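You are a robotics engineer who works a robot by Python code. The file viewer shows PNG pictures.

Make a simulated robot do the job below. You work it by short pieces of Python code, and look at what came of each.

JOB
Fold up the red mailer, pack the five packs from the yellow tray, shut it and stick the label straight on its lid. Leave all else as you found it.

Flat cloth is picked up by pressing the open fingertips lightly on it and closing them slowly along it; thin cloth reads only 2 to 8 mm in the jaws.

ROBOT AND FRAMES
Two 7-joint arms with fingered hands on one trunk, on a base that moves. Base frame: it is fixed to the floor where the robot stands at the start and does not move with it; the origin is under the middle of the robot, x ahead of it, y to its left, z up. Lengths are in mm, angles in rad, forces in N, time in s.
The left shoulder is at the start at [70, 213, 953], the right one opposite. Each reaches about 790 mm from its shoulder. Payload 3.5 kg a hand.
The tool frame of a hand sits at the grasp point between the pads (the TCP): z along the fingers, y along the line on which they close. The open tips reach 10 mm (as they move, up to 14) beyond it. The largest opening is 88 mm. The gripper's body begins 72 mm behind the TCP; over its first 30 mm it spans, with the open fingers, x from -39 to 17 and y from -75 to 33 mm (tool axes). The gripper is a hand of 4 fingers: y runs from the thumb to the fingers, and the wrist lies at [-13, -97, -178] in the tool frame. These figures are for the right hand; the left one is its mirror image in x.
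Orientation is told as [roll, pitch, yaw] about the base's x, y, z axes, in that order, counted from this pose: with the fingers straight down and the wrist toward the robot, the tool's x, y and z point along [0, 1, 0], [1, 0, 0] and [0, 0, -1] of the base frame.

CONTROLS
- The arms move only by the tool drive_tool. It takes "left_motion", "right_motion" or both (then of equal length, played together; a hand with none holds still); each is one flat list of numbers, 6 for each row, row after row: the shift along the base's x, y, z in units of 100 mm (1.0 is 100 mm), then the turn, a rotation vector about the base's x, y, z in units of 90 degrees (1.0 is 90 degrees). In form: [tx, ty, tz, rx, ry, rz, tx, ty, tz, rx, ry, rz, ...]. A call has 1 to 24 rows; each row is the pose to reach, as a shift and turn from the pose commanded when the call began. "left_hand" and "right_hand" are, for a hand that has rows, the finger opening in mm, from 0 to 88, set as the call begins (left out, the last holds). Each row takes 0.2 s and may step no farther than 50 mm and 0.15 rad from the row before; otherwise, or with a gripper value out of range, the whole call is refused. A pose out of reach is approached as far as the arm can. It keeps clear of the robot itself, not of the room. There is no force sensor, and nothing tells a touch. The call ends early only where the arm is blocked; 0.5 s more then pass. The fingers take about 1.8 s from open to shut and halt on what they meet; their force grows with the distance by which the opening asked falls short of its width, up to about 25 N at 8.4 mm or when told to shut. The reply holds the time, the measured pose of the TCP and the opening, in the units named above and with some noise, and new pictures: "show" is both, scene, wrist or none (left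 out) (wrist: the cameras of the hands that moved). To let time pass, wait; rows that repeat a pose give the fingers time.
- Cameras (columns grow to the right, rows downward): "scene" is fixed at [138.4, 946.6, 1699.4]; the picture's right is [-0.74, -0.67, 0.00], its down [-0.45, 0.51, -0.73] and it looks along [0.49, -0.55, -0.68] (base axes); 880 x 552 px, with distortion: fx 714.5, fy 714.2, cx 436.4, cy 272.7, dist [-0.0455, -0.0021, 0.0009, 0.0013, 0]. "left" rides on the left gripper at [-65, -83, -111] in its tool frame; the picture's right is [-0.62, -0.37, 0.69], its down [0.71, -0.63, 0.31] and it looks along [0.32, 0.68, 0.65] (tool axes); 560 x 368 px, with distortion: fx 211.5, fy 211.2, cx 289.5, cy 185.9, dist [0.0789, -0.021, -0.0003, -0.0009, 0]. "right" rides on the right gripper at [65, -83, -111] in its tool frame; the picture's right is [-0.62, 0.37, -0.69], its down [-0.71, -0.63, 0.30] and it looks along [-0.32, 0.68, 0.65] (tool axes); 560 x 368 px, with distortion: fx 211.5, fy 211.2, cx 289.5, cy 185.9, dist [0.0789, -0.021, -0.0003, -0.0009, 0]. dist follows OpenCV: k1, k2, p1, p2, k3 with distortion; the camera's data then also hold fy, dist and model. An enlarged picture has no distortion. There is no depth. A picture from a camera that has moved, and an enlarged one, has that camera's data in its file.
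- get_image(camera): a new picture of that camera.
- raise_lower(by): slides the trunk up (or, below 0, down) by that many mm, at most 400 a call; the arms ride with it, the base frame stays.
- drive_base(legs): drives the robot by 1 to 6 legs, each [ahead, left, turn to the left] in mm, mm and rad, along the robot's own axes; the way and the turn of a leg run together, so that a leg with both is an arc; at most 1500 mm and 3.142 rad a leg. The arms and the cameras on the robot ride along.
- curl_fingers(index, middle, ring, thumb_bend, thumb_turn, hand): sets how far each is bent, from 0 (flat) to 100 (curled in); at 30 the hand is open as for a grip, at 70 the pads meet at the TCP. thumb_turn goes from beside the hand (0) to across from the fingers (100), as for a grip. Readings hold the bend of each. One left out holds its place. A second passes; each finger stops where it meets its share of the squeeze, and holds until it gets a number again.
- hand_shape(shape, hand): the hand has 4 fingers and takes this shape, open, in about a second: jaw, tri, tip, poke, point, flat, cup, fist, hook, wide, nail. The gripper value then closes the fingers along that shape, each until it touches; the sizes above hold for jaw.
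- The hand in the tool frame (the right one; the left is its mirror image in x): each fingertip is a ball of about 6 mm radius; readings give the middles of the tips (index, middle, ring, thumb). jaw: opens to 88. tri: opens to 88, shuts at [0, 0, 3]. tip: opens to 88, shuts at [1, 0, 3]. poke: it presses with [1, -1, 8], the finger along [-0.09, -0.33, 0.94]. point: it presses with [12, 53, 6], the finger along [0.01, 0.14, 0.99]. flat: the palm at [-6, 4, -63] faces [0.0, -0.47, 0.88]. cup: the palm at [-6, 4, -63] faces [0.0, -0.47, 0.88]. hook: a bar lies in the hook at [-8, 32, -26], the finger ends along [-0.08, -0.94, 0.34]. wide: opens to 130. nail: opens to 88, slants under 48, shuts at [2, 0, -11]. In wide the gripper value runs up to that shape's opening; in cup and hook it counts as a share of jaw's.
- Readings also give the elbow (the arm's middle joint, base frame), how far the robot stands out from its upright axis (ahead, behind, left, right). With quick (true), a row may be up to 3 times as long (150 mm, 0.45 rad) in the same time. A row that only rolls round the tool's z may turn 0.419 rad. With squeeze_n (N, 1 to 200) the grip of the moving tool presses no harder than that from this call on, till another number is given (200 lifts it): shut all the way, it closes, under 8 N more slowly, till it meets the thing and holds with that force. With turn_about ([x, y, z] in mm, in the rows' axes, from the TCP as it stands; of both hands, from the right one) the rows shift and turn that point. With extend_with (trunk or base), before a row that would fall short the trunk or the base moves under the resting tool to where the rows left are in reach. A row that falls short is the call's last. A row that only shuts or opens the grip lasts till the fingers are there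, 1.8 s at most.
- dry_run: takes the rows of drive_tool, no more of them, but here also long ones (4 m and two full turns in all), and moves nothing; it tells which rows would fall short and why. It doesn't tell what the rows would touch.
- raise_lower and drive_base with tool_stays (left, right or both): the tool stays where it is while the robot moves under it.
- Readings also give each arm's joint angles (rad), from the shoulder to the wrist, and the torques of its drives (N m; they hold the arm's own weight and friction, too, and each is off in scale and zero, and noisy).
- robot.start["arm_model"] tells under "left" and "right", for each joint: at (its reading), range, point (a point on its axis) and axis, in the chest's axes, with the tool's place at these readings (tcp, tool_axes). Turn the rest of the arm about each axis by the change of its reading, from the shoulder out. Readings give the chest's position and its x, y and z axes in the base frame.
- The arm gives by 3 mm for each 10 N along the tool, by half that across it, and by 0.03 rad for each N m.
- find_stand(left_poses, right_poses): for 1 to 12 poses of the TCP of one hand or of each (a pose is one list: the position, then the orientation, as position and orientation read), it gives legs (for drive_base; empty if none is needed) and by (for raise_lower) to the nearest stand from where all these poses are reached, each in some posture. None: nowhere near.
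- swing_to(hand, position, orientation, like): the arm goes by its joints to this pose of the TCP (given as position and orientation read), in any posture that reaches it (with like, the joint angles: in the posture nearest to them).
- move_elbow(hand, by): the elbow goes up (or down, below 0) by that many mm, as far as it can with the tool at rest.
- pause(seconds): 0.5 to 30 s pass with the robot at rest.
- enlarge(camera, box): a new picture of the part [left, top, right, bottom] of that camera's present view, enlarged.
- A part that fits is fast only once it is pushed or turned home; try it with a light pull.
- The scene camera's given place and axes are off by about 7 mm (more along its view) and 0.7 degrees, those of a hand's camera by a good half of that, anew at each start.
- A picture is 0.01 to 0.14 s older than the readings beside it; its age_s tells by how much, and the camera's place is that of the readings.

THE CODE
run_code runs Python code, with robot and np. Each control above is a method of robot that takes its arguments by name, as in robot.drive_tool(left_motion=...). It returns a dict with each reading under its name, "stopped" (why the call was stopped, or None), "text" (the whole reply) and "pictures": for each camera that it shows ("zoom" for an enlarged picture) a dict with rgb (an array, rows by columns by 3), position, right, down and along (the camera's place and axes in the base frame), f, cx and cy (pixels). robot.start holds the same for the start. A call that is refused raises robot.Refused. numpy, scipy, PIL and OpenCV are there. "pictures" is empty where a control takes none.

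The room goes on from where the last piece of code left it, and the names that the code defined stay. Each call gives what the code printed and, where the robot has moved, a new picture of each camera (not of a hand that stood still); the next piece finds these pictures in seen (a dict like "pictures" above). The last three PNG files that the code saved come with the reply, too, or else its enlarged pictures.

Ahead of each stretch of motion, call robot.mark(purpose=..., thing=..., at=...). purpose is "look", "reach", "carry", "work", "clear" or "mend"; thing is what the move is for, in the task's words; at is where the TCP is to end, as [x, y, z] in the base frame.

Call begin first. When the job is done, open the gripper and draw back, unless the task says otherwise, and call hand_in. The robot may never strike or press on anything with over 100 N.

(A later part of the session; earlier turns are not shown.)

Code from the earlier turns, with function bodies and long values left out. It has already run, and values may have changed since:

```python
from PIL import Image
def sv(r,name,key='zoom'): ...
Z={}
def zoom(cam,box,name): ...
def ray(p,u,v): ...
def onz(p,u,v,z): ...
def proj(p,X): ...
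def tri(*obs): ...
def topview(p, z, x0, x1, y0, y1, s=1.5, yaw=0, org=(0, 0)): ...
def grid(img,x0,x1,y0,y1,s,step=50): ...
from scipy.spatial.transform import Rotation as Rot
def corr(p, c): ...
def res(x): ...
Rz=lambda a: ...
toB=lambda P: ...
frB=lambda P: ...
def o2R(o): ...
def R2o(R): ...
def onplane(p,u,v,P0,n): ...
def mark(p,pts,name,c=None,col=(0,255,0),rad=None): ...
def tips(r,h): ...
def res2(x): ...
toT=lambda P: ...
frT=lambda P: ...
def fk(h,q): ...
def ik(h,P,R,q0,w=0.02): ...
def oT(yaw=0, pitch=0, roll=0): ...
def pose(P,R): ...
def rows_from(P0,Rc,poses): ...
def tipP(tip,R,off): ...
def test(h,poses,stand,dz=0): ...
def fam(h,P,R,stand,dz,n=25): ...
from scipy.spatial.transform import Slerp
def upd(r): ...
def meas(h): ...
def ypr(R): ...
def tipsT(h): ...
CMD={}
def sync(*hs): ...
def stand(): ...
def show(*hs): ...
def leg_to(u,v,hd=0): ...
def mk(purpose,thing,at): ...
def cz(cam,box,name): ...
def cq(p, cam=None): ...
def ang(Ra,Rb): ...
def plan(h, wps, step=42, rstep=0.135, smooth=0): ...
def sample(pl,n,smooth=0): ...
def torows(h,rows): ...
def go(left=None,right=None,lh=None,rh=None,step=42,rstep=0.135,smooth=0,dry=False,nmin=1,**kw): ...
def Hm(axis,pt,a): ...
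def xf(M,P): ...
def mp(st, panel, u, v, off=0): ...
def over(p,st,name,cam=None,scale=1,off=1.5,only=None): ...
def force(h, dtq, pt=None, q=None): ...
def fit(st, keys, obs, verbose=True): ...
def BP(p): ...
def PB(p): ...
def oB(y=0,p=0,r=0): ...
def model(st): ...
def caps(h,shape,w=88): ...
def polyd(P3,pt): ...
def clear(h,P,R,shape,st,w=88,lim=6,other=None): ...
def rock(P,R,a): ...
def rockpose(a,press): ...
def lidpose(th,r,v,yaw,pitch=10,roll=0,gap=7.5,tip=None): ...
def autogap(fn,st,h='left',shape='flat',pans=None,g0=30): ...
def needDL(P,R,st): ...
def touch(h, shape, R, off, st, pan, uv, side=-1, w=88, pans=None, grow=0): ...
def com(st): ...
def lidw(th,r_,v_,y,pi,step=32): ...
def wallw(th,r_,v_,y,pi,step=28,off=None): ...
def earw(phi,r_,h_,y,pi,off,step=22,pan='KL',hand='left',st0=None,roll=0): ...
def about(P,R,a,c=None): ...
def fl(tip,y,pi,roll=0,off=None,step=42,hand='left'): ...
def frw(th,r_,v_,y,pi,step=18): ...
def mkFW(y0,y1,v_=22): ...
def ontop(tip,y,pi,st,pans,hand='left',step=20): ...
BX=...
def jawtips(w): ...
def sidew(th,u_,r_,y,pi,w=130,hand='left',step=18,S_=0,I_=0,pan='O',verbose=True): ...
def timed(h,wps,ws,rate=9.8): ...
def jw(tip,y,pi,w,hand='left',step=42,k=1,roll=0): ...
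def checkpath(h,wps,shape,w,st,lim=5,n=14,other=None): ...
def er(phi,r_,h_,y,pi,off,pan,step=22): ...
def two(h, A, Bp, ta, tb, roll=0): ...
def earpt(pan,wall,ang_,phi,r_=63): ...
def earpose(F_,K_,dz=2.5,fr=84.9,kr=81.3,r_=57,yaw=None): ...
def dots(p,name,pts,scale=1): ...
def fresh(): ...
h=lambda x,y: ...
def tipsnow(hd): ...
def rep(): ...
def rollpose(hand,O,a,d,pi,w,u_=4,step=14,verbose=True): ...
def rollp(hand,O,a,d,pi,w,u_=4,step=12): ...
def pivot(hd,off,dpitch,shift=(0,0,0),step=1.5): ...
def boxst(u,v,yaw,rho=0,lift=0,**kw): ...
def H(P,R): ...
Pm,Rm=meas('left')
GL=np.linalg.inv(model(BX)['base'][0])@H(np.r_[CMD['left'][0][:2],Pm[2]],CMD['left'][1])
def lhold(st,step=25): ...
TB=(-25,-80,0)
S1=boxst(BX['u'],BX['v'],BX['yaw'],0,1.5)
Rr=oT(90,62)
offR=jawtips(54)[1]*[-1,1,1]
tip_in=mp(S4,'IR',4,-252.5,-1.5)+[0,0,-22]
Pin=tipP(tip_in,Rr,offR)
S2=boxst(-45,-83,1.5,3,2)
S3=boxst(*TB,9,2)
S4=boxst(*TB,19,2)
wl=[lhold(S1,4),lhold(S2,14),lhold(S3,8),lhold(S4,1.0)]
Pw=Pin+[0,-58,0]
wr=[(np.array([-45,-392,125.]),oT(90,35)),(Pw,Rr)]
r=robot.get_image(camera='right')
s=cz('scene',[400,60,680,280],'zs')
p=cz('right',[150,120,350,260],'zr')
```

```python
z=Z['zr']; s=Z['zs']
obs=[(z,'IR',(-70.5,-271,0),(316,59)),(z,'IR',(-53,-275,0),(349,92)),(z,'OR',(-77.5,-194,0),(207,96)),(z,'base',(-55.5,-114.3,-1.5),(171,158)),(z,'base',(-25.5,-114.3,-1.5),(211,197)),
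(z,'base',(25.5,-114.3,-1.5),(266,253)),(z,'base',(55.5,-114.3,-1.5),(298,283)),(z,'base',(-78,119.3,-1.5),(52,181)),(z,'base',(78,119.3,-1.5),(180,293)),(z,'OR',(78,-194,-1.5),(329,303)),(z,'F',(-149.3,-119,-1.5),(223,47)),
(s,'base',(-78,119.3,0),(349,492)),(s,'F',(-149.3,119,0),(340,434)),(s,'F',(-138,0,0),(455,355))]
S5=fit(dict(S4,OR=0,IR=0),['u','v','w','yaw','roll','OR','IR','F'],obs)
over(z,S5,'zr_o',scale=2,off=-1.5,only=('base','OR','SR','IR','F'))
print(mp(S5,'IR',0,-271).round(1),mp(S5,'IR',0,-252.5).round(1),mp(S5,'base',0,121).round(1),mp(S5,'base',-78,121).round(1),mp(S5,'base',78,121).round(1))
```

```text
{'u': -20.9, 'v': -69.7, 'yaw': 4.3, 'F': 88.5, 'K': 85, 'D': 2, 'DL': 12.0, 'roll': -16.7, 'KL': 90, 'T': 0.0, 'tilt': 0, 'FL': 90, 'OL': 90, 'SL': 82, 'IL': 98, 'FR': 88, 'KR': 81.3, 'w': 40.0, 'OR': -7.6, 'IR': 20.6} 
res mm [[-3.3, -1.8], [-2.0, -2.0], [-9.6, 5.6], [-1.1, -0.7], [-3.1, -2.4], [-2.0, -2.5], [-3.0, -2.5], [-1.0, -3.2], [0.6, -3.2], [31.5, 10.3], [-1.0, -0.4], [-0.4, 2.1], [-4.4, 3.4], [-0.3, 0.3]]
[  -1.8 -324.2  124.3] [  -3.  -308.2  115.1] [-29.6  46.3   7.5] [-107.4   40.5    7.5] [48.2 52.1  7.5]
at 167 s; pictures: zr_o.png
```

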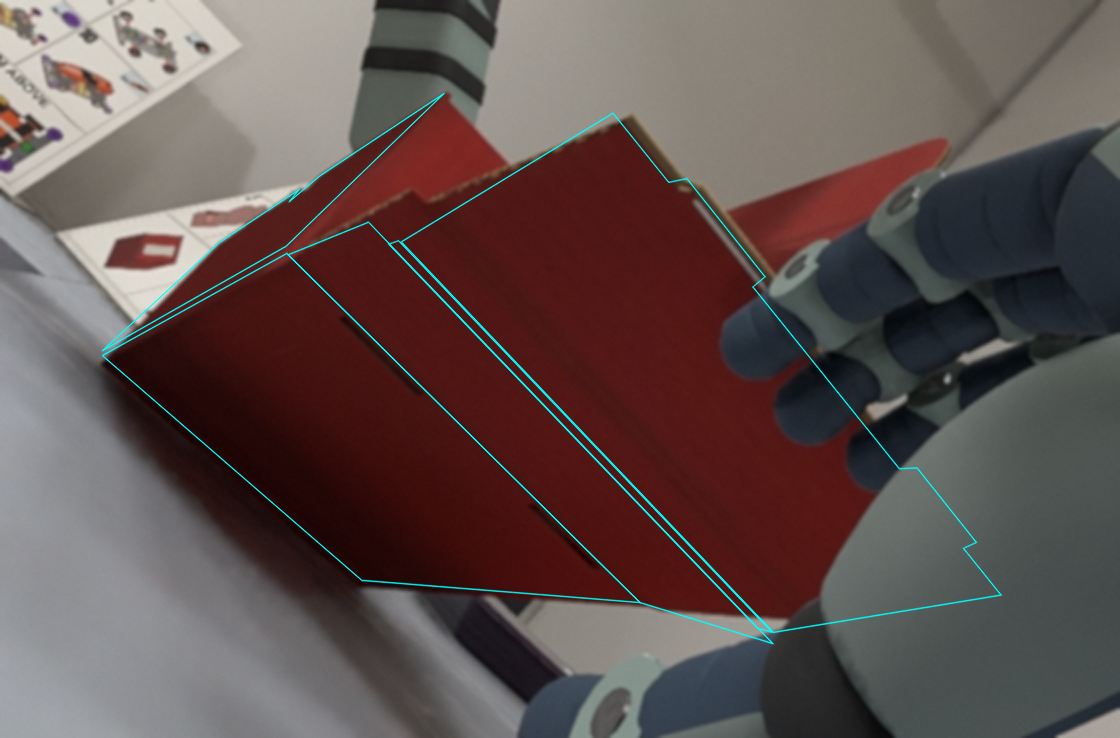

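```python
obs[9]=(z,'base',(78,-119.3,-1.5),(329,303))
S5=fit(dict(S4,OR=0,IR=0),['u','v','w','yaw','roll','OR','F'],obs)
over(z,S5,'zr_o',scale=2,off=-1.5,only=('base','OR','SR','IR','F'))
print(mp(S5,'IR',0,-271).round(1),mp(S5,'IR',0,-252.5).round(1),mp(S5,'base',0,121).round(1),mp(S5,'base',-78,121).round(1),mp(S5,'base',78,121).round(1))
```

```text
{'u': -18.4, 'v': -73.9, 'yaw': 4.2, 'F': 87.6, 'K': 85, 'D': 2, 'DL': 12.0, 'roll': -17.0, 'KL': 90, 'T': 0.0, 'tilt': 0, 'FL': 90, 'OL': 90, 'SL': 82, 'IL': 98, 'FR': 88, 'KR': 81.3, 'w': 39.5, 'OR': 0.6, 'IR': 0} 
res mm [[-0.6, -0.1], [0.8, 0.5], [0.2, -0.3], [1.1, 0.9], [-0.6, -0.6], [0.8, -0.5], [-0.0, -0.3], [-0.1, -0.3], [2.2, 0.4], [-3.2, 0.9], [0.5, -0.1], [1.4, -0.0], [-2.2, 2.3], [1.7, -1.2]]
[   0.5 -331.5  122.5] [  -0.8 -313.9  116.9] [-26.9  41.9   6.4] [-104.7   36.2    6.4] [50.9 47.7  6.4]
at 167 s; pictures: zr_o.png
```

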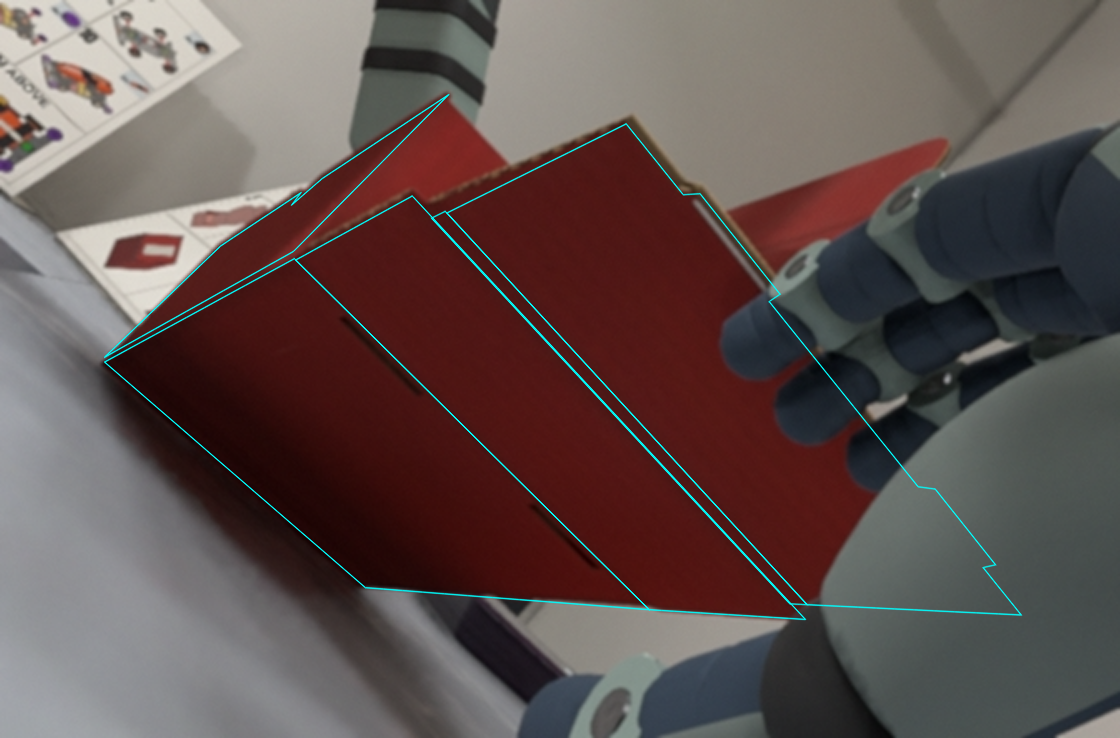

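```python
BX.update(u=-18,v=-79.3,yaw=4.2,F=87.6,OR=0,SR=0,IR=0)
offR=jawtips(54)[1]*[-1,1,1]
def rp(st,d,pi,gap=0,verbose=True):
    R=oB(90,pi); P,b=touch('right','jaw',R,offR,st,'IR',(4,-(200.5+d)),w=54,pans=('IR',))
    P=P-model(st)['IR'][0][:3,2]*gap
    if verbose: print(st['roll'],st['OR'],b[1],round(b[0],1),'TCP',P.round(0),'mid',PB(P+R@offR).round(0),clear('right',P,R,'jaw',st,w=54,lim=12))
    return P,R
steps=[(17,4,0,0,62),(11,3,14,2,62),(5,1.5,30,6,58),(0,0,44,11,48),(0,0,54,19,36)]
RP=[];LP=[]
for rho,lift,O,a,pi in steps:
    st=boxst(-18,-79.3,4.2,rho,lift,OR=O,SR=a/2,IR=a/2)
    RP.append(rp(st,53,pi,gap=4 if rho==17 else 0))
    LP.append(lhold(boxst(*TB,rho*19/17,{17:2,11:1,5:0,0:-2.5}[rho]))[:2])
Pa,Ra=RP[0]
w1=[(Pa+Rz(np.radians(4.2))@[0,-24,-3],Ra,20),(Pa,Ra,14)]
checkpath('right',w1,'jaw',54,S5,lim=4,n=10)
print(go(right=w1+[(P,R) for P,R in RP[1:]],dry=True))
```

```text
-17 0 middle 14.7 TCP [  -4. -340.   71.] mid [   4. -242.   98.] {'index/IR': 4, 'middle/IR': 4, 'ring/IR': 4}
-11 14 middle 11.1 TCP [  -4. -339.   73.] mid [   4. -240.  100.] {'index/IR': 0, 'middle/IR': 0, 'ring/IR': 0}
-5 30 middle 7.9 TCP [  -4. -330.   75.] mid [   4. -230.  100.] {'index/IR': 0, 'middle/IR': 0, 'ring/IR': 0}
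0 44 middle 7.5 TCP [  -5. -318.   77.] mid [   4. -214.   98.] {'index/IR': 0, 'middle/IR': 0, 'ring/IR': 1}
0 54 middle 7.5 TCP [  -7. -297.  101.] mid [   4. -189.  117.] {'index/IR': 0, 'middle/IR': 0, 'ring/IR': 1}
8 rows: every row is in reach
True
at 167 s; pictures: scene
```

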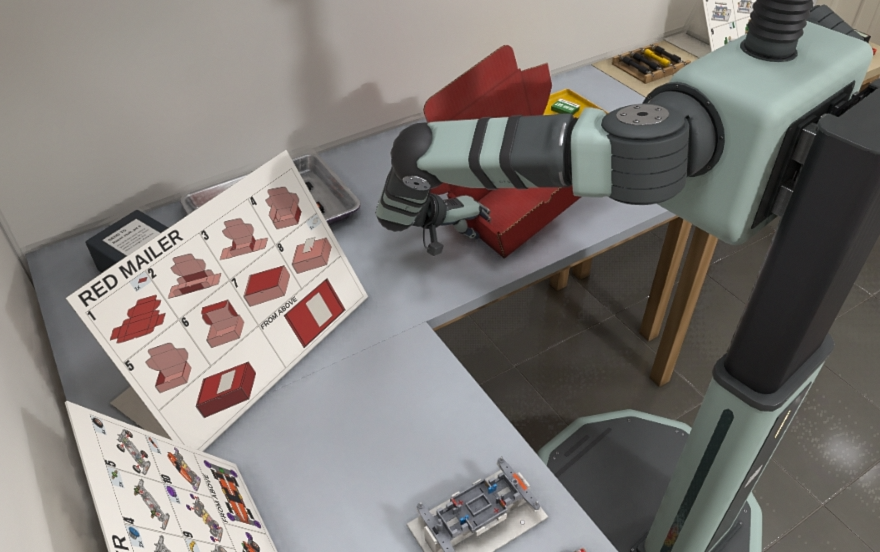

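```python
def seg(hd,poses,ns):
    # rows through the poses, ns rows for each leg
    out=[];P0,R0_=CMD[hd]
    for (P,R),n in zip([p[:2] for p in poses],ns):
        sl=Slerp([0,1],Rot.from_matrix(np.array([R0_,R])))
        for t in np.linspace(0,1,n+1)[1:]: out.append((P0+(P-P0)*t,sl(t).as_matrix()))
        P0,R0_=np.array(P,float),R
    return out
def go2(left=None,right=None,ns=None,lh=None,rh=None,dry=False,**kw):
    rows={hd:seg(hd,p,ns) for hd,p in (('left',left),('right',right)) if p}
    n=sum(ns); assert n<=24
    args={hd+'_motion':torows(hd,rows[hd]) for hd in rows}
    if dry:
        t=robot.dry_run(**args)['text']; t='\n'.join(l for l in t.split('\n') if 'fingertips' not in l); print(n,'rows:',t); return 'short' not in t
    if lh is not None: args['left_hand']=float(lh)
    if rh is not None: args['right_hand']=float(rh)
    r=upd(robot.drive_tool(**args,**kw))
    if r.get('stopped') or 'short' in r['text']:
        print(r['text']); sync(*rows); raise RuntimeError('stopped')
    for hd in rows: CMD[hd]=rows[hd][-1]
    return r
Lc=CMD['left']
L=[Lc,Lc]+LP[1:]; Rr_=[w1[0][:2],w1[1][:2]]+RP[1:]; ns=[2,2,3,3,3,3]
if go2(L,Rr_,ns,dry=True):
    mk('work','right side wall of the red mailer, folded up',RP[-1][0])
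    go2(L,Rr_,ns); show()
    stn=dict(BX,OR=54,SR=9.5,IR=9.5)
    r=robot.get_image(camera='right'); p=r['pictures']['right']; p['cam']='right'; Z['r']=p; over(p,stn,'r_o',scale=2)
    r=robot.get_image(camera='left'); p=r['pictures']['left']; p['cam']='left'; Z['l']=p; over(p,stn,'l_o',scale=2)
    s=cz('scene',[400,60,680,280],'zs'); over(s,stn,'zs_o'); Image.open('r_o.png').save('v1.png'); Image.open('l_o.png').save('v2.png')
```

```text
16 rows: every row is in reach
left P [-29.1  44.   17.2] ypr [-90.3   4.6   0.1] err [-0.2 -0.5  4.5] rot [-0.6 -0.1  0.3] w 11.1 elbow [-163.8  231.8  433. ]
   tips [[-34.3, 27.9, 15.8], [-19.9, 27.7, 17.1], [-6.8, 28.8, 20.3], [-28.8, 45.0, 15.4]] tq [9.54, -1.26, 1.6, -0.57, 0.08, 0.12, 0.0]
right P [  -8.4 -297.4  101. ] ypr [93.9 35.8  0. ] err [-1.6 -0.4 -0.3] rot [-0.2 -0.  -0.3] w 56.0 elbow [-173.8 -555.9  399.2]
   tips [[-16.4, -268.5, 117.0], [-1.9, -267.5, 117.3], [12.9, -268.6, 120.4], [-6.4, -323.2, 78.5]] tq [11.12, -0.49, 4.89, -0.47, -1.09, -0.44, 0.17]
at 171 s; pictures: scene, right, left, zs_o.png, v1.png, v2.png
```

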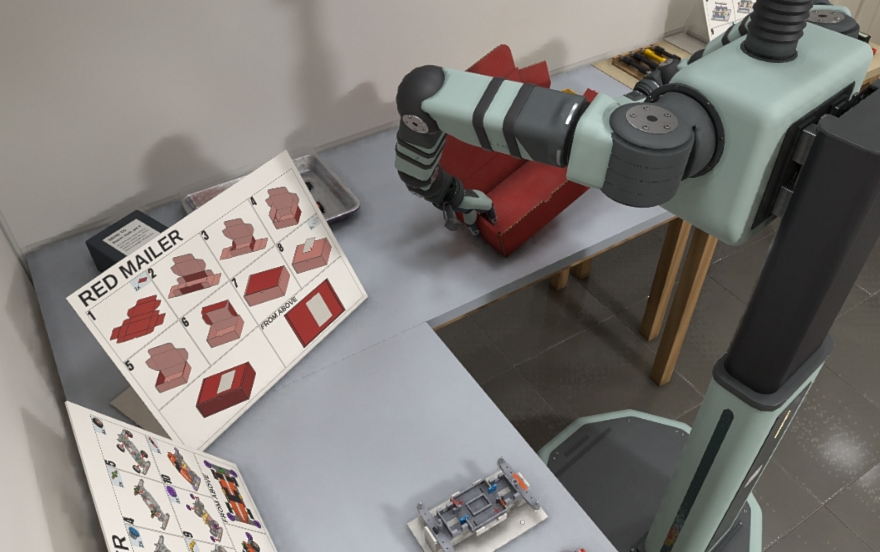

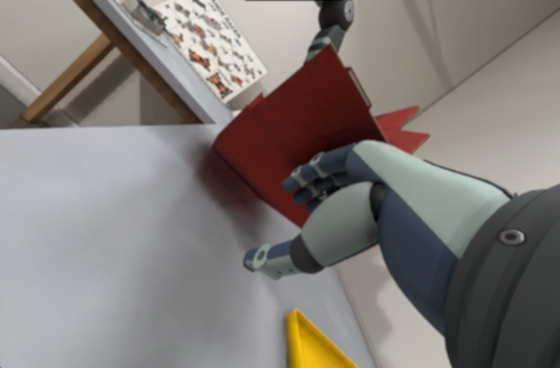

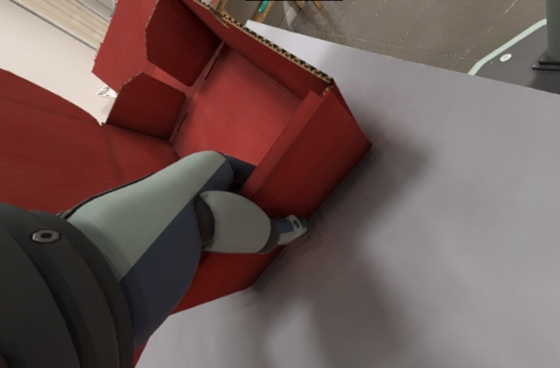

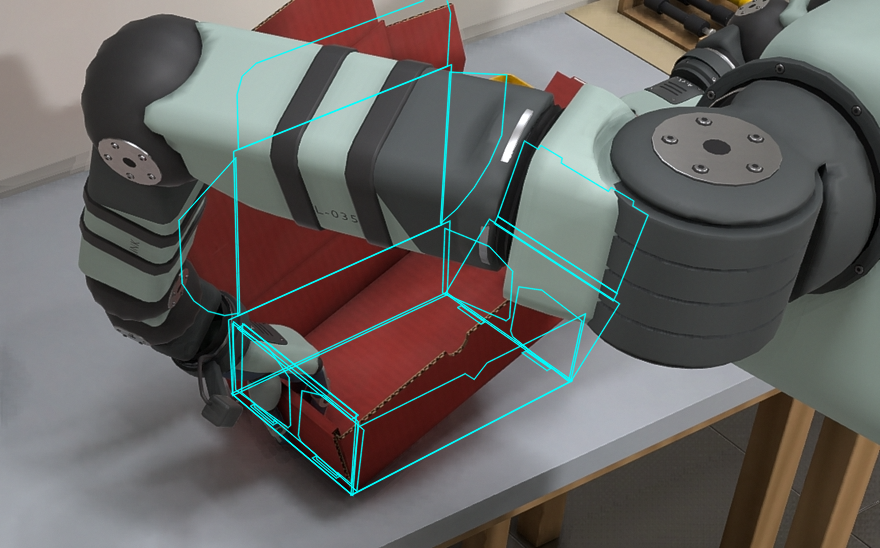

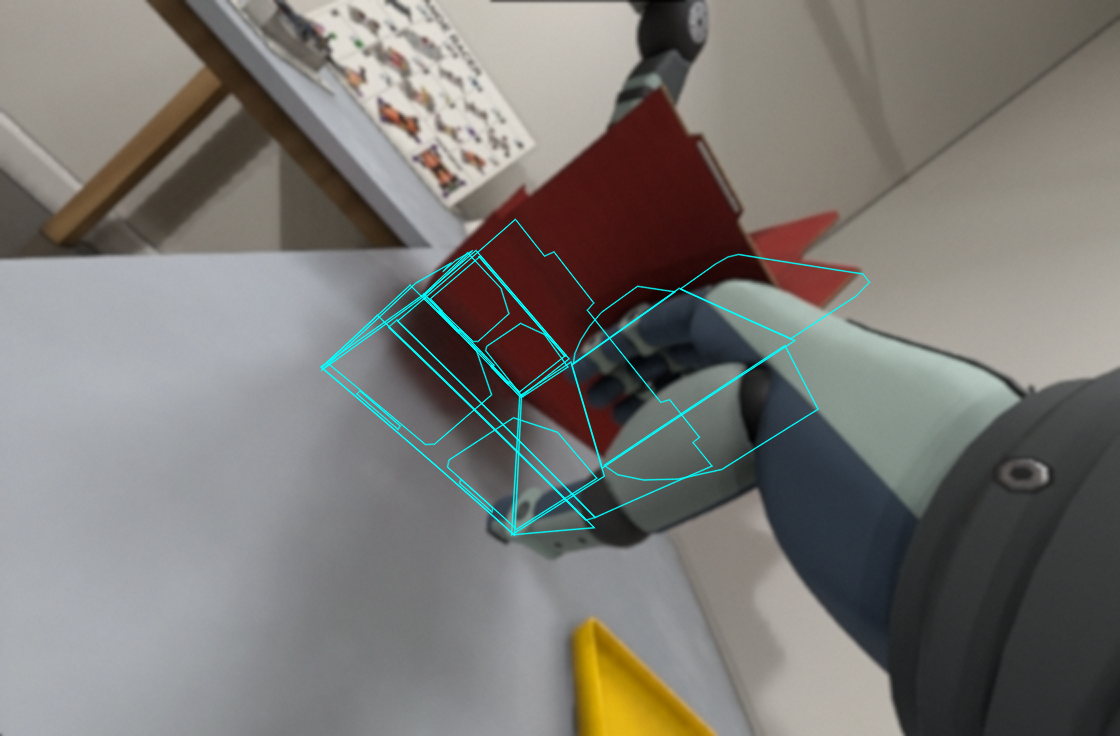

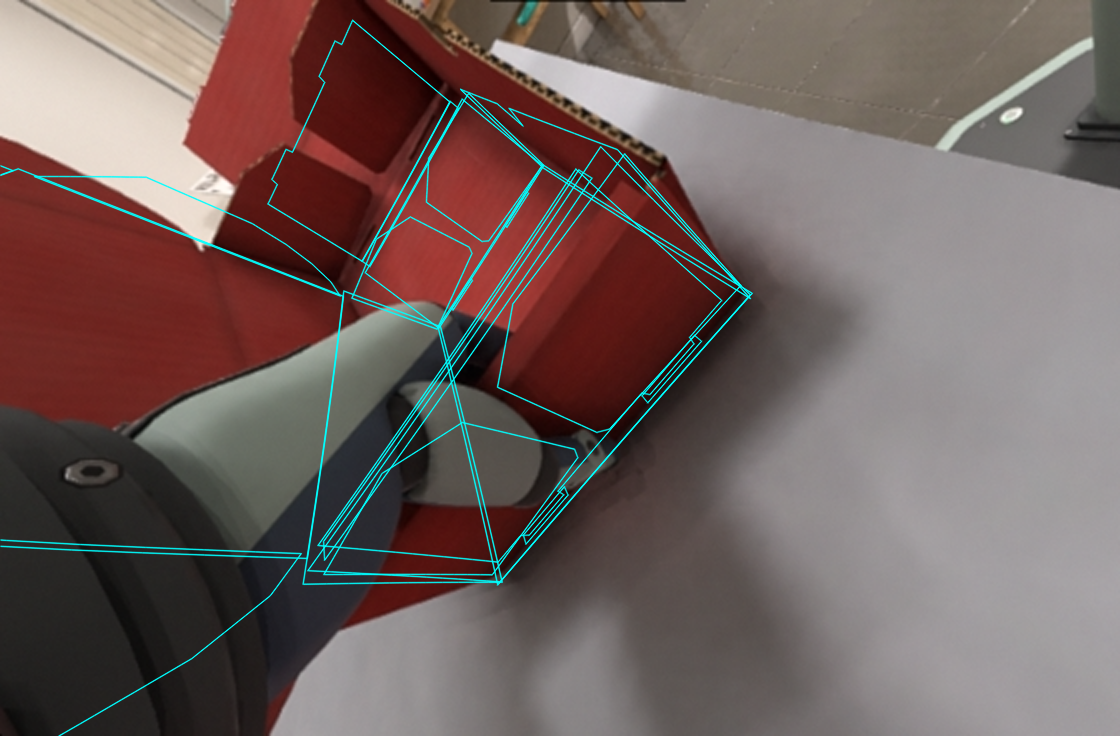

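```python
R_=Z['r']; L_=Z['l']; s=Z['zs']
obs=[(R_,'IR',(-70.5,-271,0),h(662,88)),(R_,'IR',(-53,-275,0),h(702,135)),(R_,'IR',(-28,-275,0),h(743,212)),(R_,'base',(-78,-119.3,-1.5),h(426,294)),(R_,'OR',(-77.5,-194,-1.5),h(500,208)),(R_,'F',(-149.3,-119,-1.5),h(523,186)),
(L_,'base',(-78,119.3,-1.5),h(745,292)),(L_,'base',(78,119.3,-1.5),h(497,578)),(L_,'F',(-149.3,119,0),h(662,160)),(L_,'IR',(71,-271,0),h(185,143)),(L_,'base',(78,-119.3),h(342,287)),(L_,'base',(-78,-119.3),h(447,86)),
(L_,'KR',(131.5,-189.5,1.5),h(290,145)),(L_,'FR',(-132,-189.5,1.5),h(300,117)),
(s,'base',(-78,119.3,0),(352,492)),(s,'F',(-149.3,119,0),(339,436)),(s,'F',(-138,0,0),(457,353)),(s,'IR',(71,-271,0),(558,72))]
S6=fit(dict(S5,OR=30,SR=5,IR=5),['u','v','w','yaw','roll','OR','SR','F','K','FR','KR'],obs)
over(R_,S6,'r_o',scale=2); over(L_,S6,'l_o',scale=2)
print(clear('right',*meas('right'),'jaw',S6,w=54,lim=8)); print(clear('left',*meas('left'),'jaw',S6,w=10,lim=12))
Mi=np.linalg.inv(model(S6)['IR'][0]); print(xf(Mi,tipsT('right')).round(1)); print(mp(S6,'base',0,121).round(1))
```

```text
{'u': -16.8, 'v': -78.3, 'yaw': 3.9, 'F': 87.2, 'K': 91.0, 'D': 2, 'DL': 12.0, 'roll': -18.1, 'KL': 90, 'T': 0.0, 'tilt': 0, 'FL': 90, 'OL': 90, 'SL': 82, 'IL': 98, 'FR': 74.8, 'KR': 64.9, 'w': 39.1, 'OR': 30.8, 'IR': 5, 'SR': -6.3} 
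res mm [[-1.6, 0.9], [-0.5, 1.0], [-0.5, -0.3], [0.1, -7.6], [0.2, 0.7], [-2.5, 2.0], [-1.7, 0.5], [-1.3, -1.0], [-0.7, 1.6], [-1.6, 2.4], [-1.3, 0.2], [2.8, -0.6], [0.0, 0.3], [-0.9, 0.2], [1.5, -1.1], [0.2, 1.0], [1.7, -0.6], [-0.9, 0.1]]
{}
{'index/base': 2, 'middle/base': 1, 'ring/base': 5, 'index/FL': -6, 'middle/FL': 3, 'thumb/FL': 10, 'thenar/FL': 7, 'index/KL': 8, 'middle/KL': -5, 'ring/KL': -3, 'thumb/KL': 11, 'thenar/KL': 10, 'palm/KL': 10, 'cuff/DL': -2, 'index/OL': -2, 'middle/OL': -2, 'ring/OL': 0, 'thumb/OL': 6, 'thenar/OL': -5, 'palm/OL': 3, 'thenar/SL': -5, 'palm/SL': -2, 'index/IL': -6, 'middle/IL': -6, 'ring/IL': -6, 'thenar/IL': 0, 'palm/IL': -2, 'index/table': 8, 'middle/table': 8, 'ring/table': 12, 'thumb/table': 6}
[[ -12.6 -199.7  -29.5]
 [   2.  -199.9  -29.3]
 [  16.7 -203.7  -28.8]
 [  -6.3 -208.5  -96.2]]
[-24.7  36.9   3.7]
at 171 s; pictures: r_o.png, l_o.png
```

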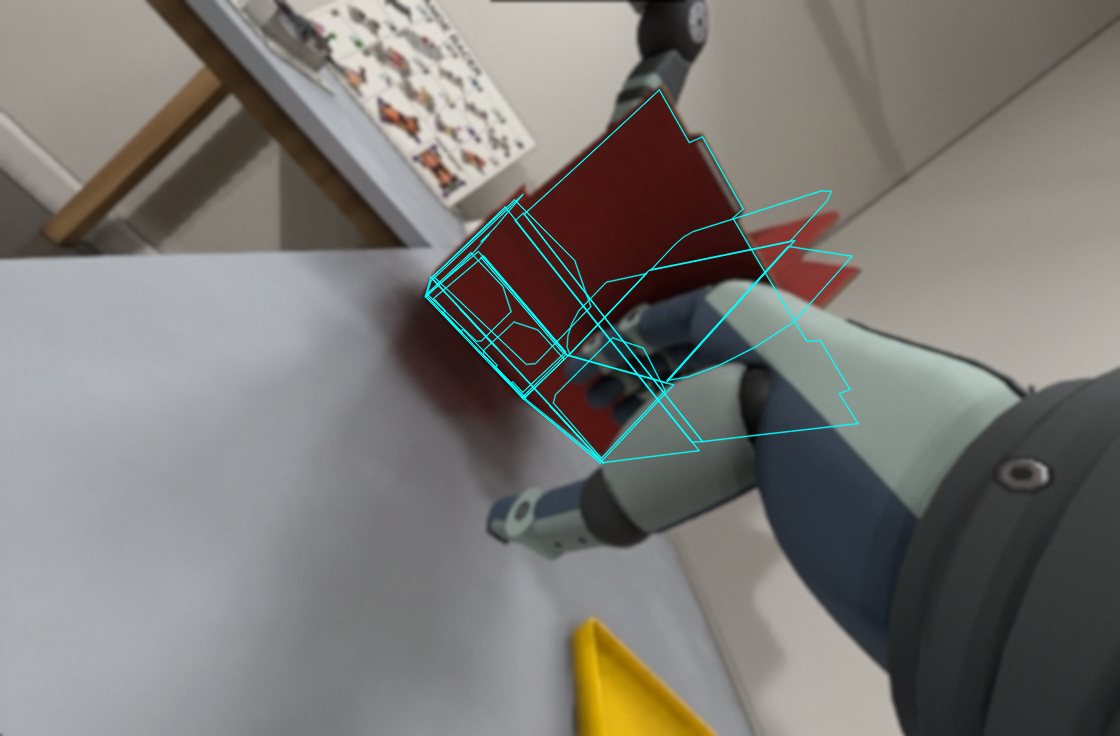

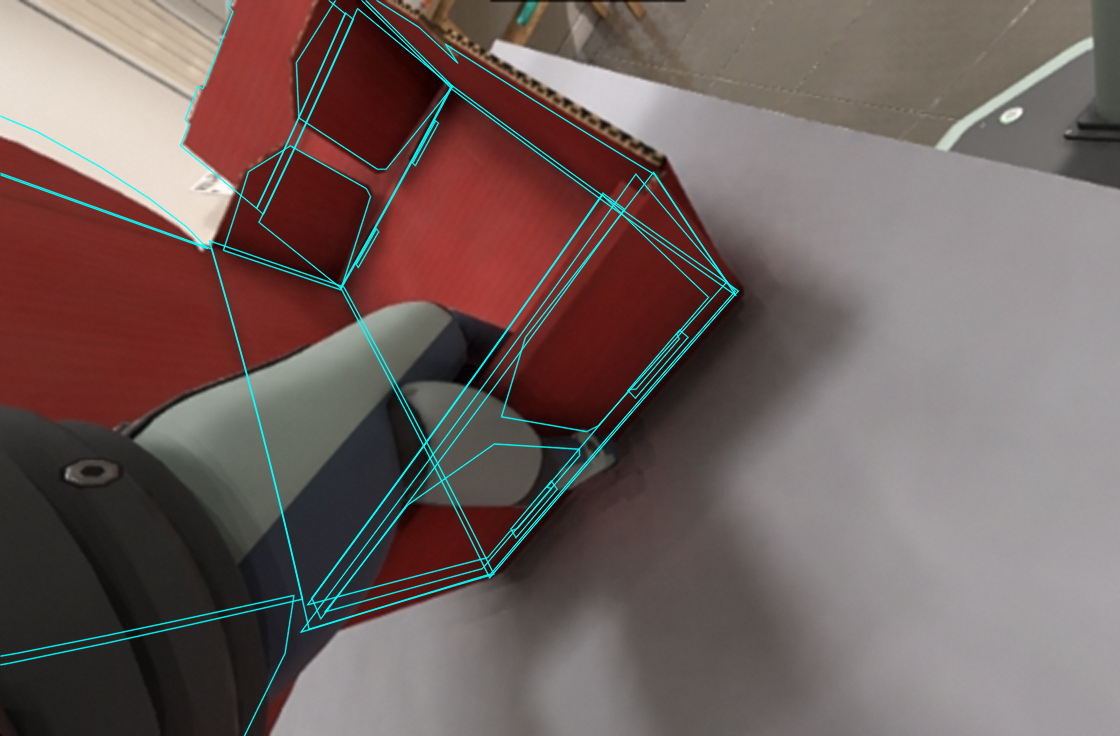

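```python
piv=np.array([-25,41,2.]); P0,Re=CMD['left']; ax=Rz(np.radians(2))@[1,0,0]
def rot_about(P,R,piv,ax,deg):
    Q=Rot.from_rotvec(np.radians(deg)*np.array(ax)).as_matrix(); return piv+Q@(P-piv),Q@R
Pl,Rl=rot_about(P0+[0,0,1],Re,piv,ax,19); print(Pl,ypr(Rl))
BX.update(u=-16.8,v=-80,yaw=3.9,FR=78,KR=70)
Pr,Rr=rp(dict(BX,OR=50,SR=6,IR=6),54,38)
if go2([(Pl,Rl)],[(Pr,Rr)],[8],dry=True):
    mk('mend','red mailer, pushed flat on the table again',Pl)
    go2([(Pl,Rl)],[(Pr,Rr)],[8]); show()
    stn=dict(BX,OR=50,SR=6,IR=6)
    s=cz('scene',[400,60,680,280],'zs'); over(s,stn,'zs_o')
    r=robot.get_image(camera='right'); p=r['pictures']['right']; p['cam']='right'; Z['r']=p; over(p,stn,'r_o',scale=2)
    r=robot.get_image(camera='left'); p=r['pictures']['left']; p['cam']='left'; Z['l']=p; over(p,stn,'l_o',scale=2)
```

```text
[-28.8  40.5  14.3] [-90.7 -15.   -0.9]
0 50 middle 7.6 TCP [  -6. -311.   92.] mid [   4. -203.  109.] {'index/IR': 0, 'middle/IR': 0, 'ring/IR': 0}
8 rows: every row is in reach
left P [-28.8  39.9  19.5] ypr [-90.5 -14.4  -0.9] err [-0.  -0.6  5.2] rot [-0.5 -0.   0.2] w 11.1 elbow [-143.   167.3  472. ]
   tips [[-34.1, 25.1, 13.0], [-19.7, 24.5, 14.0], [-6.5, 24.5, 17.2], [-28.5, 41.4, 18.1]] tq [10.02, -0.16, 0.41, -1.4, 0.19, 0.47, -0.03]
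right P [  -6.  -311.9   92.4] ypr [93.7 38.   0.2] err [-0.3 -0.4  0.2] rot [-0.   0.1 -0.1] w 56.5 elbow [-176.1 -553.4  383.9]
   tips [[-14.0, -283.6, 109.5], [0.6, -282.6, 109.8], [15.4, -283.9, 112.8], [-4.2, -336.8, 69.0]] tq [11.88, 0.87, 4.23, -0.26, -0.96, -0.18, 0.1]
at 173 s; pictures: scene, right, left, zs_o.png, r_o.png, l_o.png
```

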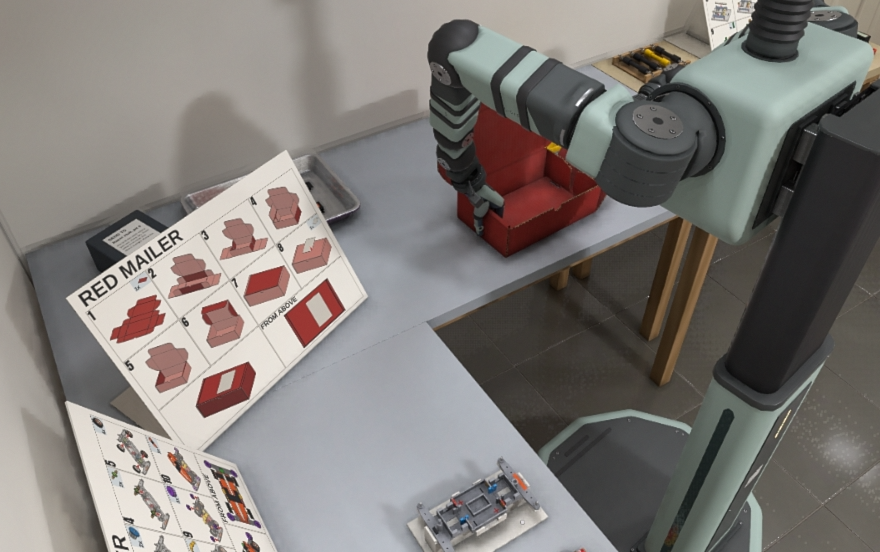

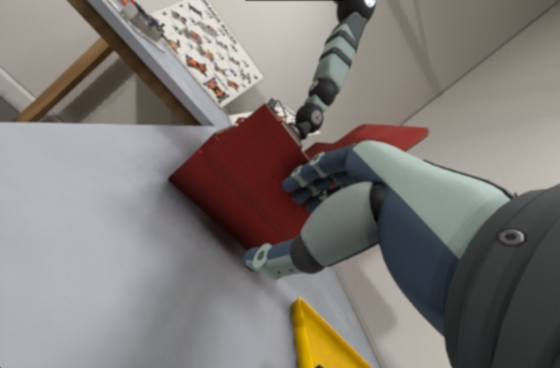

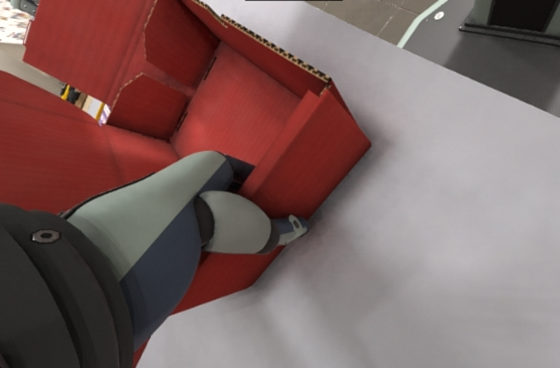

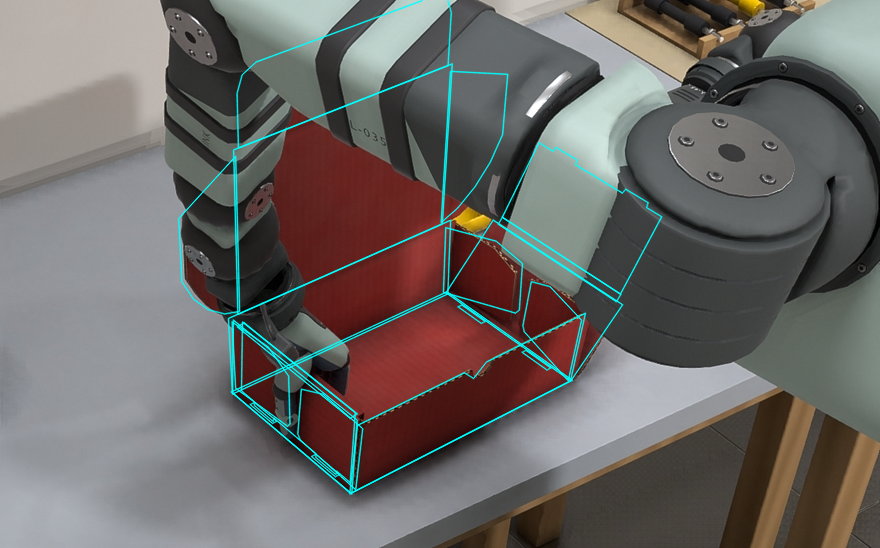

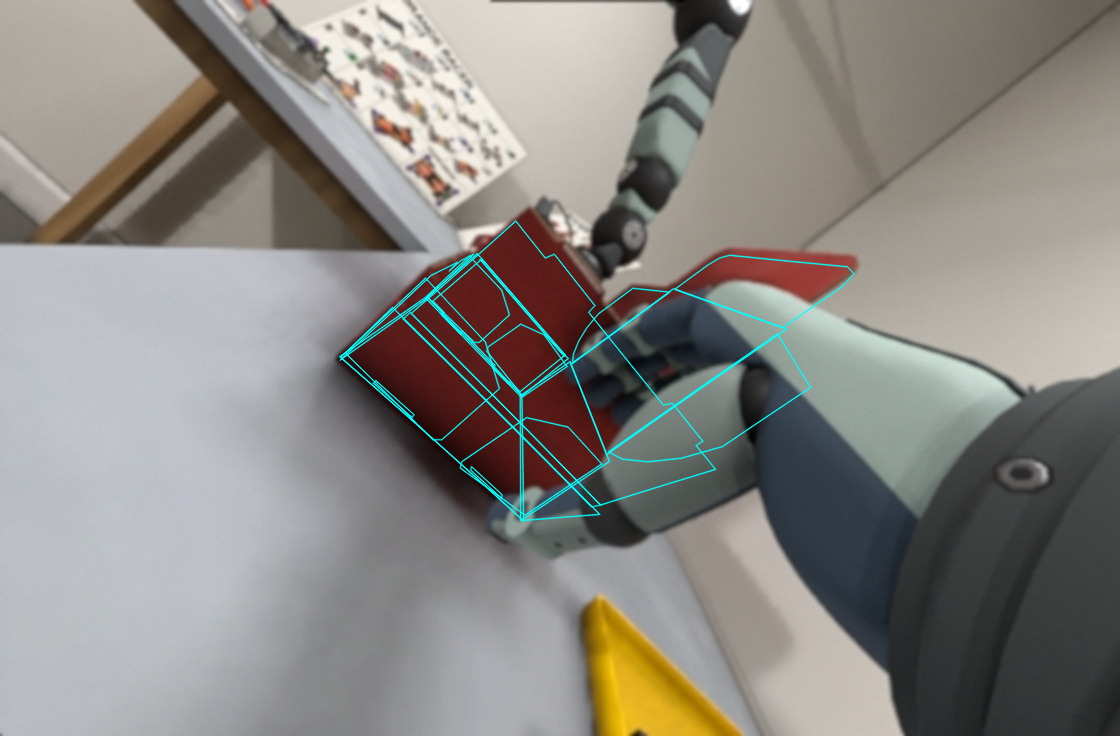

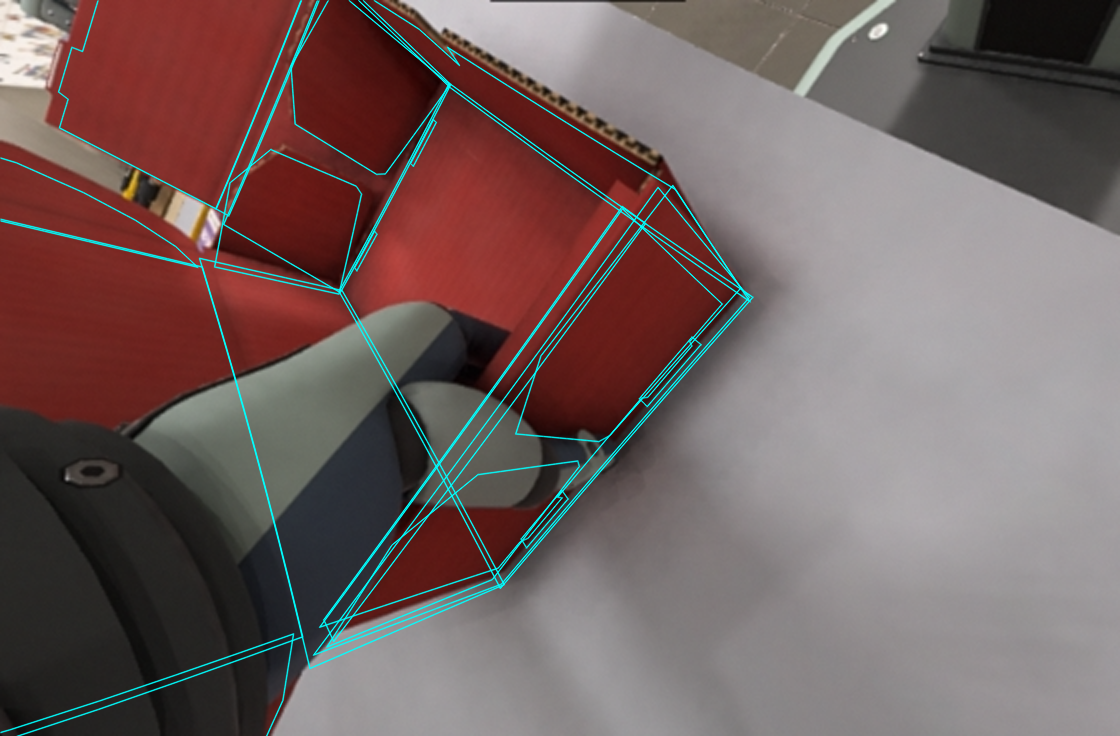

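```python
p=cz('left',[0,0,250,170],'zl'); over(p,stn,'zl_o',scale=2,off=0)
p=cz('right',[150,90,450,280],'zr'); over(p,stn,'zr_o',scale=2,off=0,only=('D','T','DR','IR','OR','K'))
```

```text
at 173 s; pictures: zl_o.png, zr.png, zr_o.png
```

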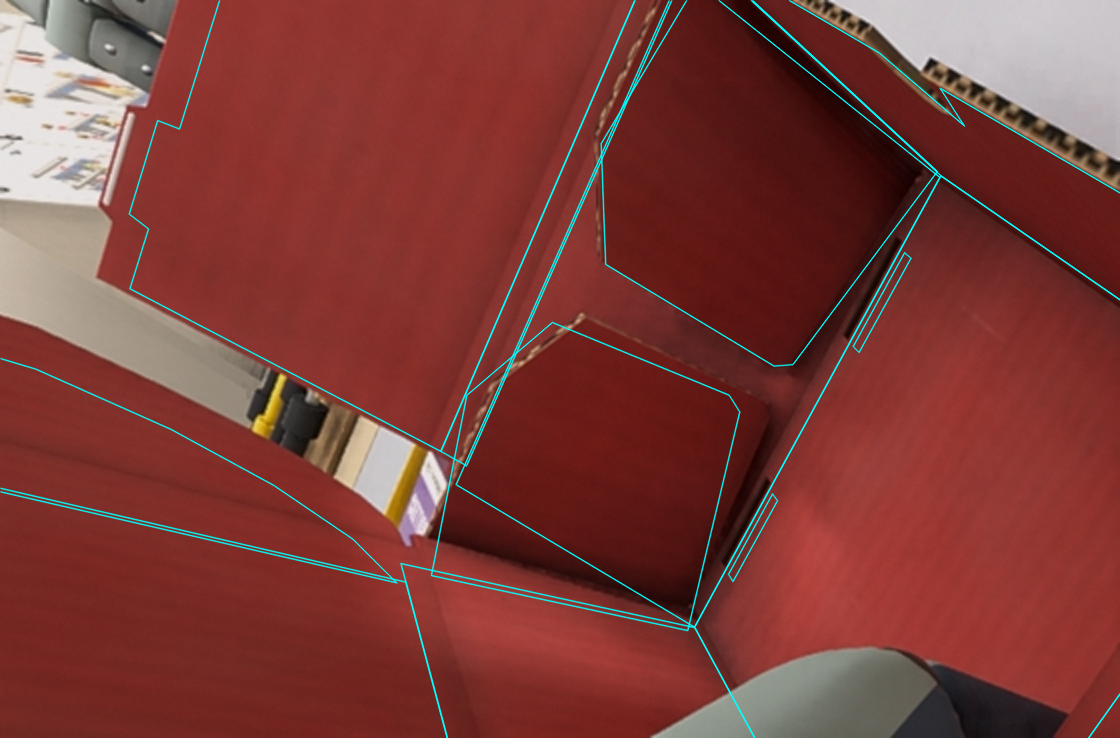

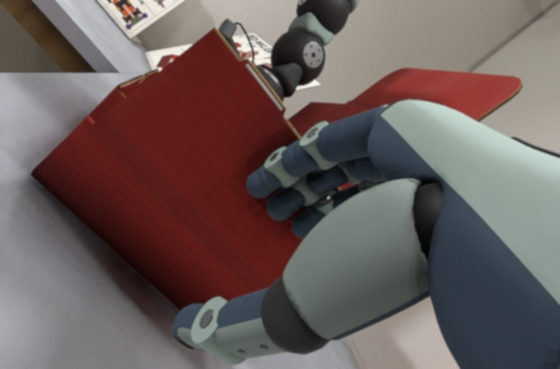

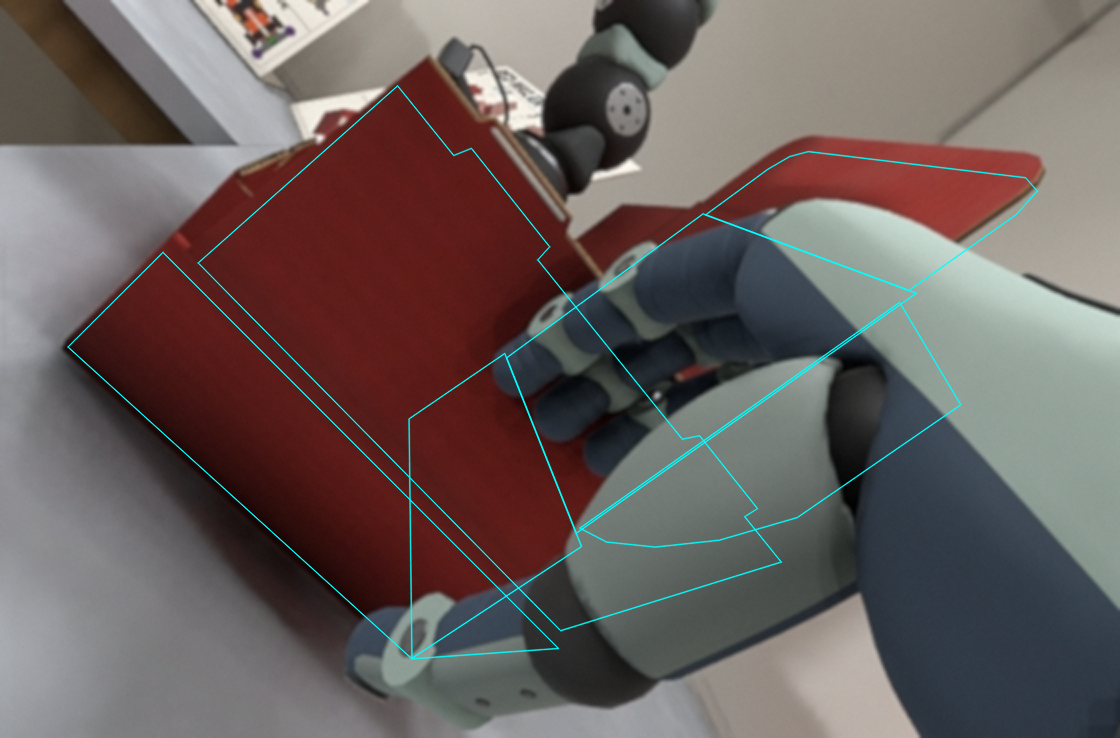

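```python
zl=Z['zl']; zr=Z['zr']; L_=Z['l']; s=Z['zs']
obs=[(zl,'IR',(71,-271,1.5),h(98,277)),(zl,'IR',(53,-275,0),h(99,205)),(zl,'IR',(28,-275,0),h(127,106)),(zl,'KR',(131.5,-189.5,0),h(582,316)),(zl,'KR',(85,-189.5,1.5),h(757,398)),(zl,'KR',(146,-116,0),h(428,535)),
(zl,'FR',(-132,-189.5,0),h(603,262)),(zl,'FR',(-85,-189.5,1.5),h(776,367)),(zl,'base',(78,-119.3),h(690,612)),(zl,'base',(-78,-119.3),h(928,170)),(zl,'base',(-40.5,-114.3),h(874,288)),(zl,'base',(40.5,-114.3),h(745,522)),
(zl,'DR',(154,-108,0),h(408,545)),(zl,'DR',(215,-173,0),h(38,326)),
(zr,'IR',(-70.5,-271,0),h(431,57)),(zr,'IR',(-53,-275,0),h(495,120)),(zr,'IR',(-28,-275,0),h(571,215)),(zr,'base',(-78,-119.3,-1.5),h(63,345)),(zr,'OR',(-77.5,-194,-1.5),h(172,238)),
(L_,'base',(-78,119.3,-1.5),h(745,292)),(L_,'base',(78,119.3,-1.5),h(497,578)),(L_,'F',(-149.3,119,0),h(660,158)),(zr,'T',(364,87,0),h(812,137)),(zr,'T',(364,-87,0),h(1033,155))]
S7=fit(dict(stn,roll=0,w=0,DR=0),['u','v','w','roll','yaw','OR','SR','F','K','FR','KR','D','DR'],obs)
for pt in [(215,-173),(193,-161),(175,-145),(161,-126)]: print(PB(mp(S7,'DR',*pt,1.5)).round(1), PB(mp(S7,'IR',71,-250)).round(1))
Mi=np.linalg.inv(model(S7)['IR'][0]); print(xf(Mi,tipsT('right')).round(1))
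```

```text
{'u': -17.3, 'v': -83.5, 'yaw': 3.8, 'F': 87.5, 'K': 90.7, 'D': -3.6, 'DL': 12.0, 'roll': 0.7, 'KL': 90, 'T': 0.0, 'tilt': 0, 'FL': 90, 'OL': 90, 'SL': 82, 'IL': 98, 'FR': 81.9, 'KR': 72.8, 'OR': 55.5, 'SR': 3.0, 'IR': 6, 'w': 2.2, 'DR': 0.3} 
res mm [[-1.4, -0.1], [-1.0, -1.4], [-1.0, -0.8], [1.6, -2.1], [-0.7, -0.4], [1.6, 1.8], [-0.2, 0.1], [-0.7, 0.4], [-1.7, 1.4], [0.6, -1.9], [-0.9, 0.8], [-0.8, 1.5], [-2.2, 0.1], [1.1, 0.2], [-2.8, 0.9], [-1.2, 0.7], [-1.3, 1.4], [-1.6, 0.8], [-0.1, 0.1], [0.1, -0.9], [-0.5, 0.8], [0.2, 0.6], [-0.5, -0.6], [-0.3, 1.0]]
[  77.4 -178.3  139.4] [  69.9 -191.2  114. ]
[  76.4 -166.   117.6] [  69.9 -191.2  114. ]
[  75.6 -149.8   99.8] [  69.9 -191.2  114. ]
[  75.  -130.6   86. ] [  69.9 -191.2  114. ]
[[ -10.  -251.4  -10.6]
 [   4.6 -251.6  -10.5]
 [  19.3 -255.3  -11.2]
 [  -3.8 -238.7  -76.7]]
at 173 s; pictures: none, as the robot has not moved
```

```python
BX.update({k:S7[k] for k in ('u','v','yaw','F','K','D','DR','FR','KR','OR','SR','IR')}); BX['roll']=0; BX['w']=0; BX['v']=-82.5
path=[(63,24,52,30),(75,45,50,25),(84,70,48,23),(88,90,46,22)]
RR=[rollpose('right',O,a,d,pi,54) for O,a,d,pi in path]
if go(right=RR,dry=True):
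    mk('work','right side wall of the red mailer, rolled over the ears',RR[-1][0])
    go(right=RR); show('right'); print(PB(tipsT('right')).round(1))
    stn=dict(BX,OR=88,SR=42,IR=42,FR=90,KR=90)
    p=cz('left',[0,0,280,190],'zl'); over(p,stn,'zl_o',scale=2,off=0)
```

```text
63 24 middle 7.5 TCP [  -5. -196.  114.] mid [   4. -165.  127.] thumb [  -5. -222.   94.] {'index/IR': 0, 'middle/IR': 0, 'ring/IR': 2}
75 45 middle 7.5 TCP [  -5. -151.  118.] mid [   4. -119.  128.] thumb [  -5. -179.  101.] {'index/IR': 0, 'middle/IR': 0, 'ring/IR': 3}
84 70 middle 7.5 TCP [  -5. -116.  101.] mid [  4. -84. 110.] thumb [  -5. -145.   85.] {'index/IR': 0, 'middle/IR': 0, 'ring/IR': 4}
88 90 middle 7.5 TCP [  -5. -104.   82.] mid [  4. -71.  91.] thumb [  -5. -133.   66.] {'thumb/OR': 4, 'index/IR': 0, 'middle/IR': 0, 'ring/IR': 3}
11 rows: every row is in reach
right P [ -15.7 -186.    82.5] ypr [93.6 22.5  0.1] err [-0.6  0.2  0.1] rot [ 0.5  0.1 -0.1] w 56.7 elbow [-123.2 -503.4  422.3]
   tips [[-22.7, -154.7, 92.3], [-9.0, -153.5, 92.9], [5.5, -153.6, 95.1], [-13.6, -216.3, 66.6]] tq [12.01, -1.82, 4.41, -0.22, -0.9, -0.04, 0.08]
[[ -10.2  -71.6   92.3]
 [   3.6  -71.4   92.9]
 [  18.   -72.4   95.1]
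 [  -5.2 -133.7   66.6]]
at 176 s; pictures: scene, right, zl.png, zl_o.png
```

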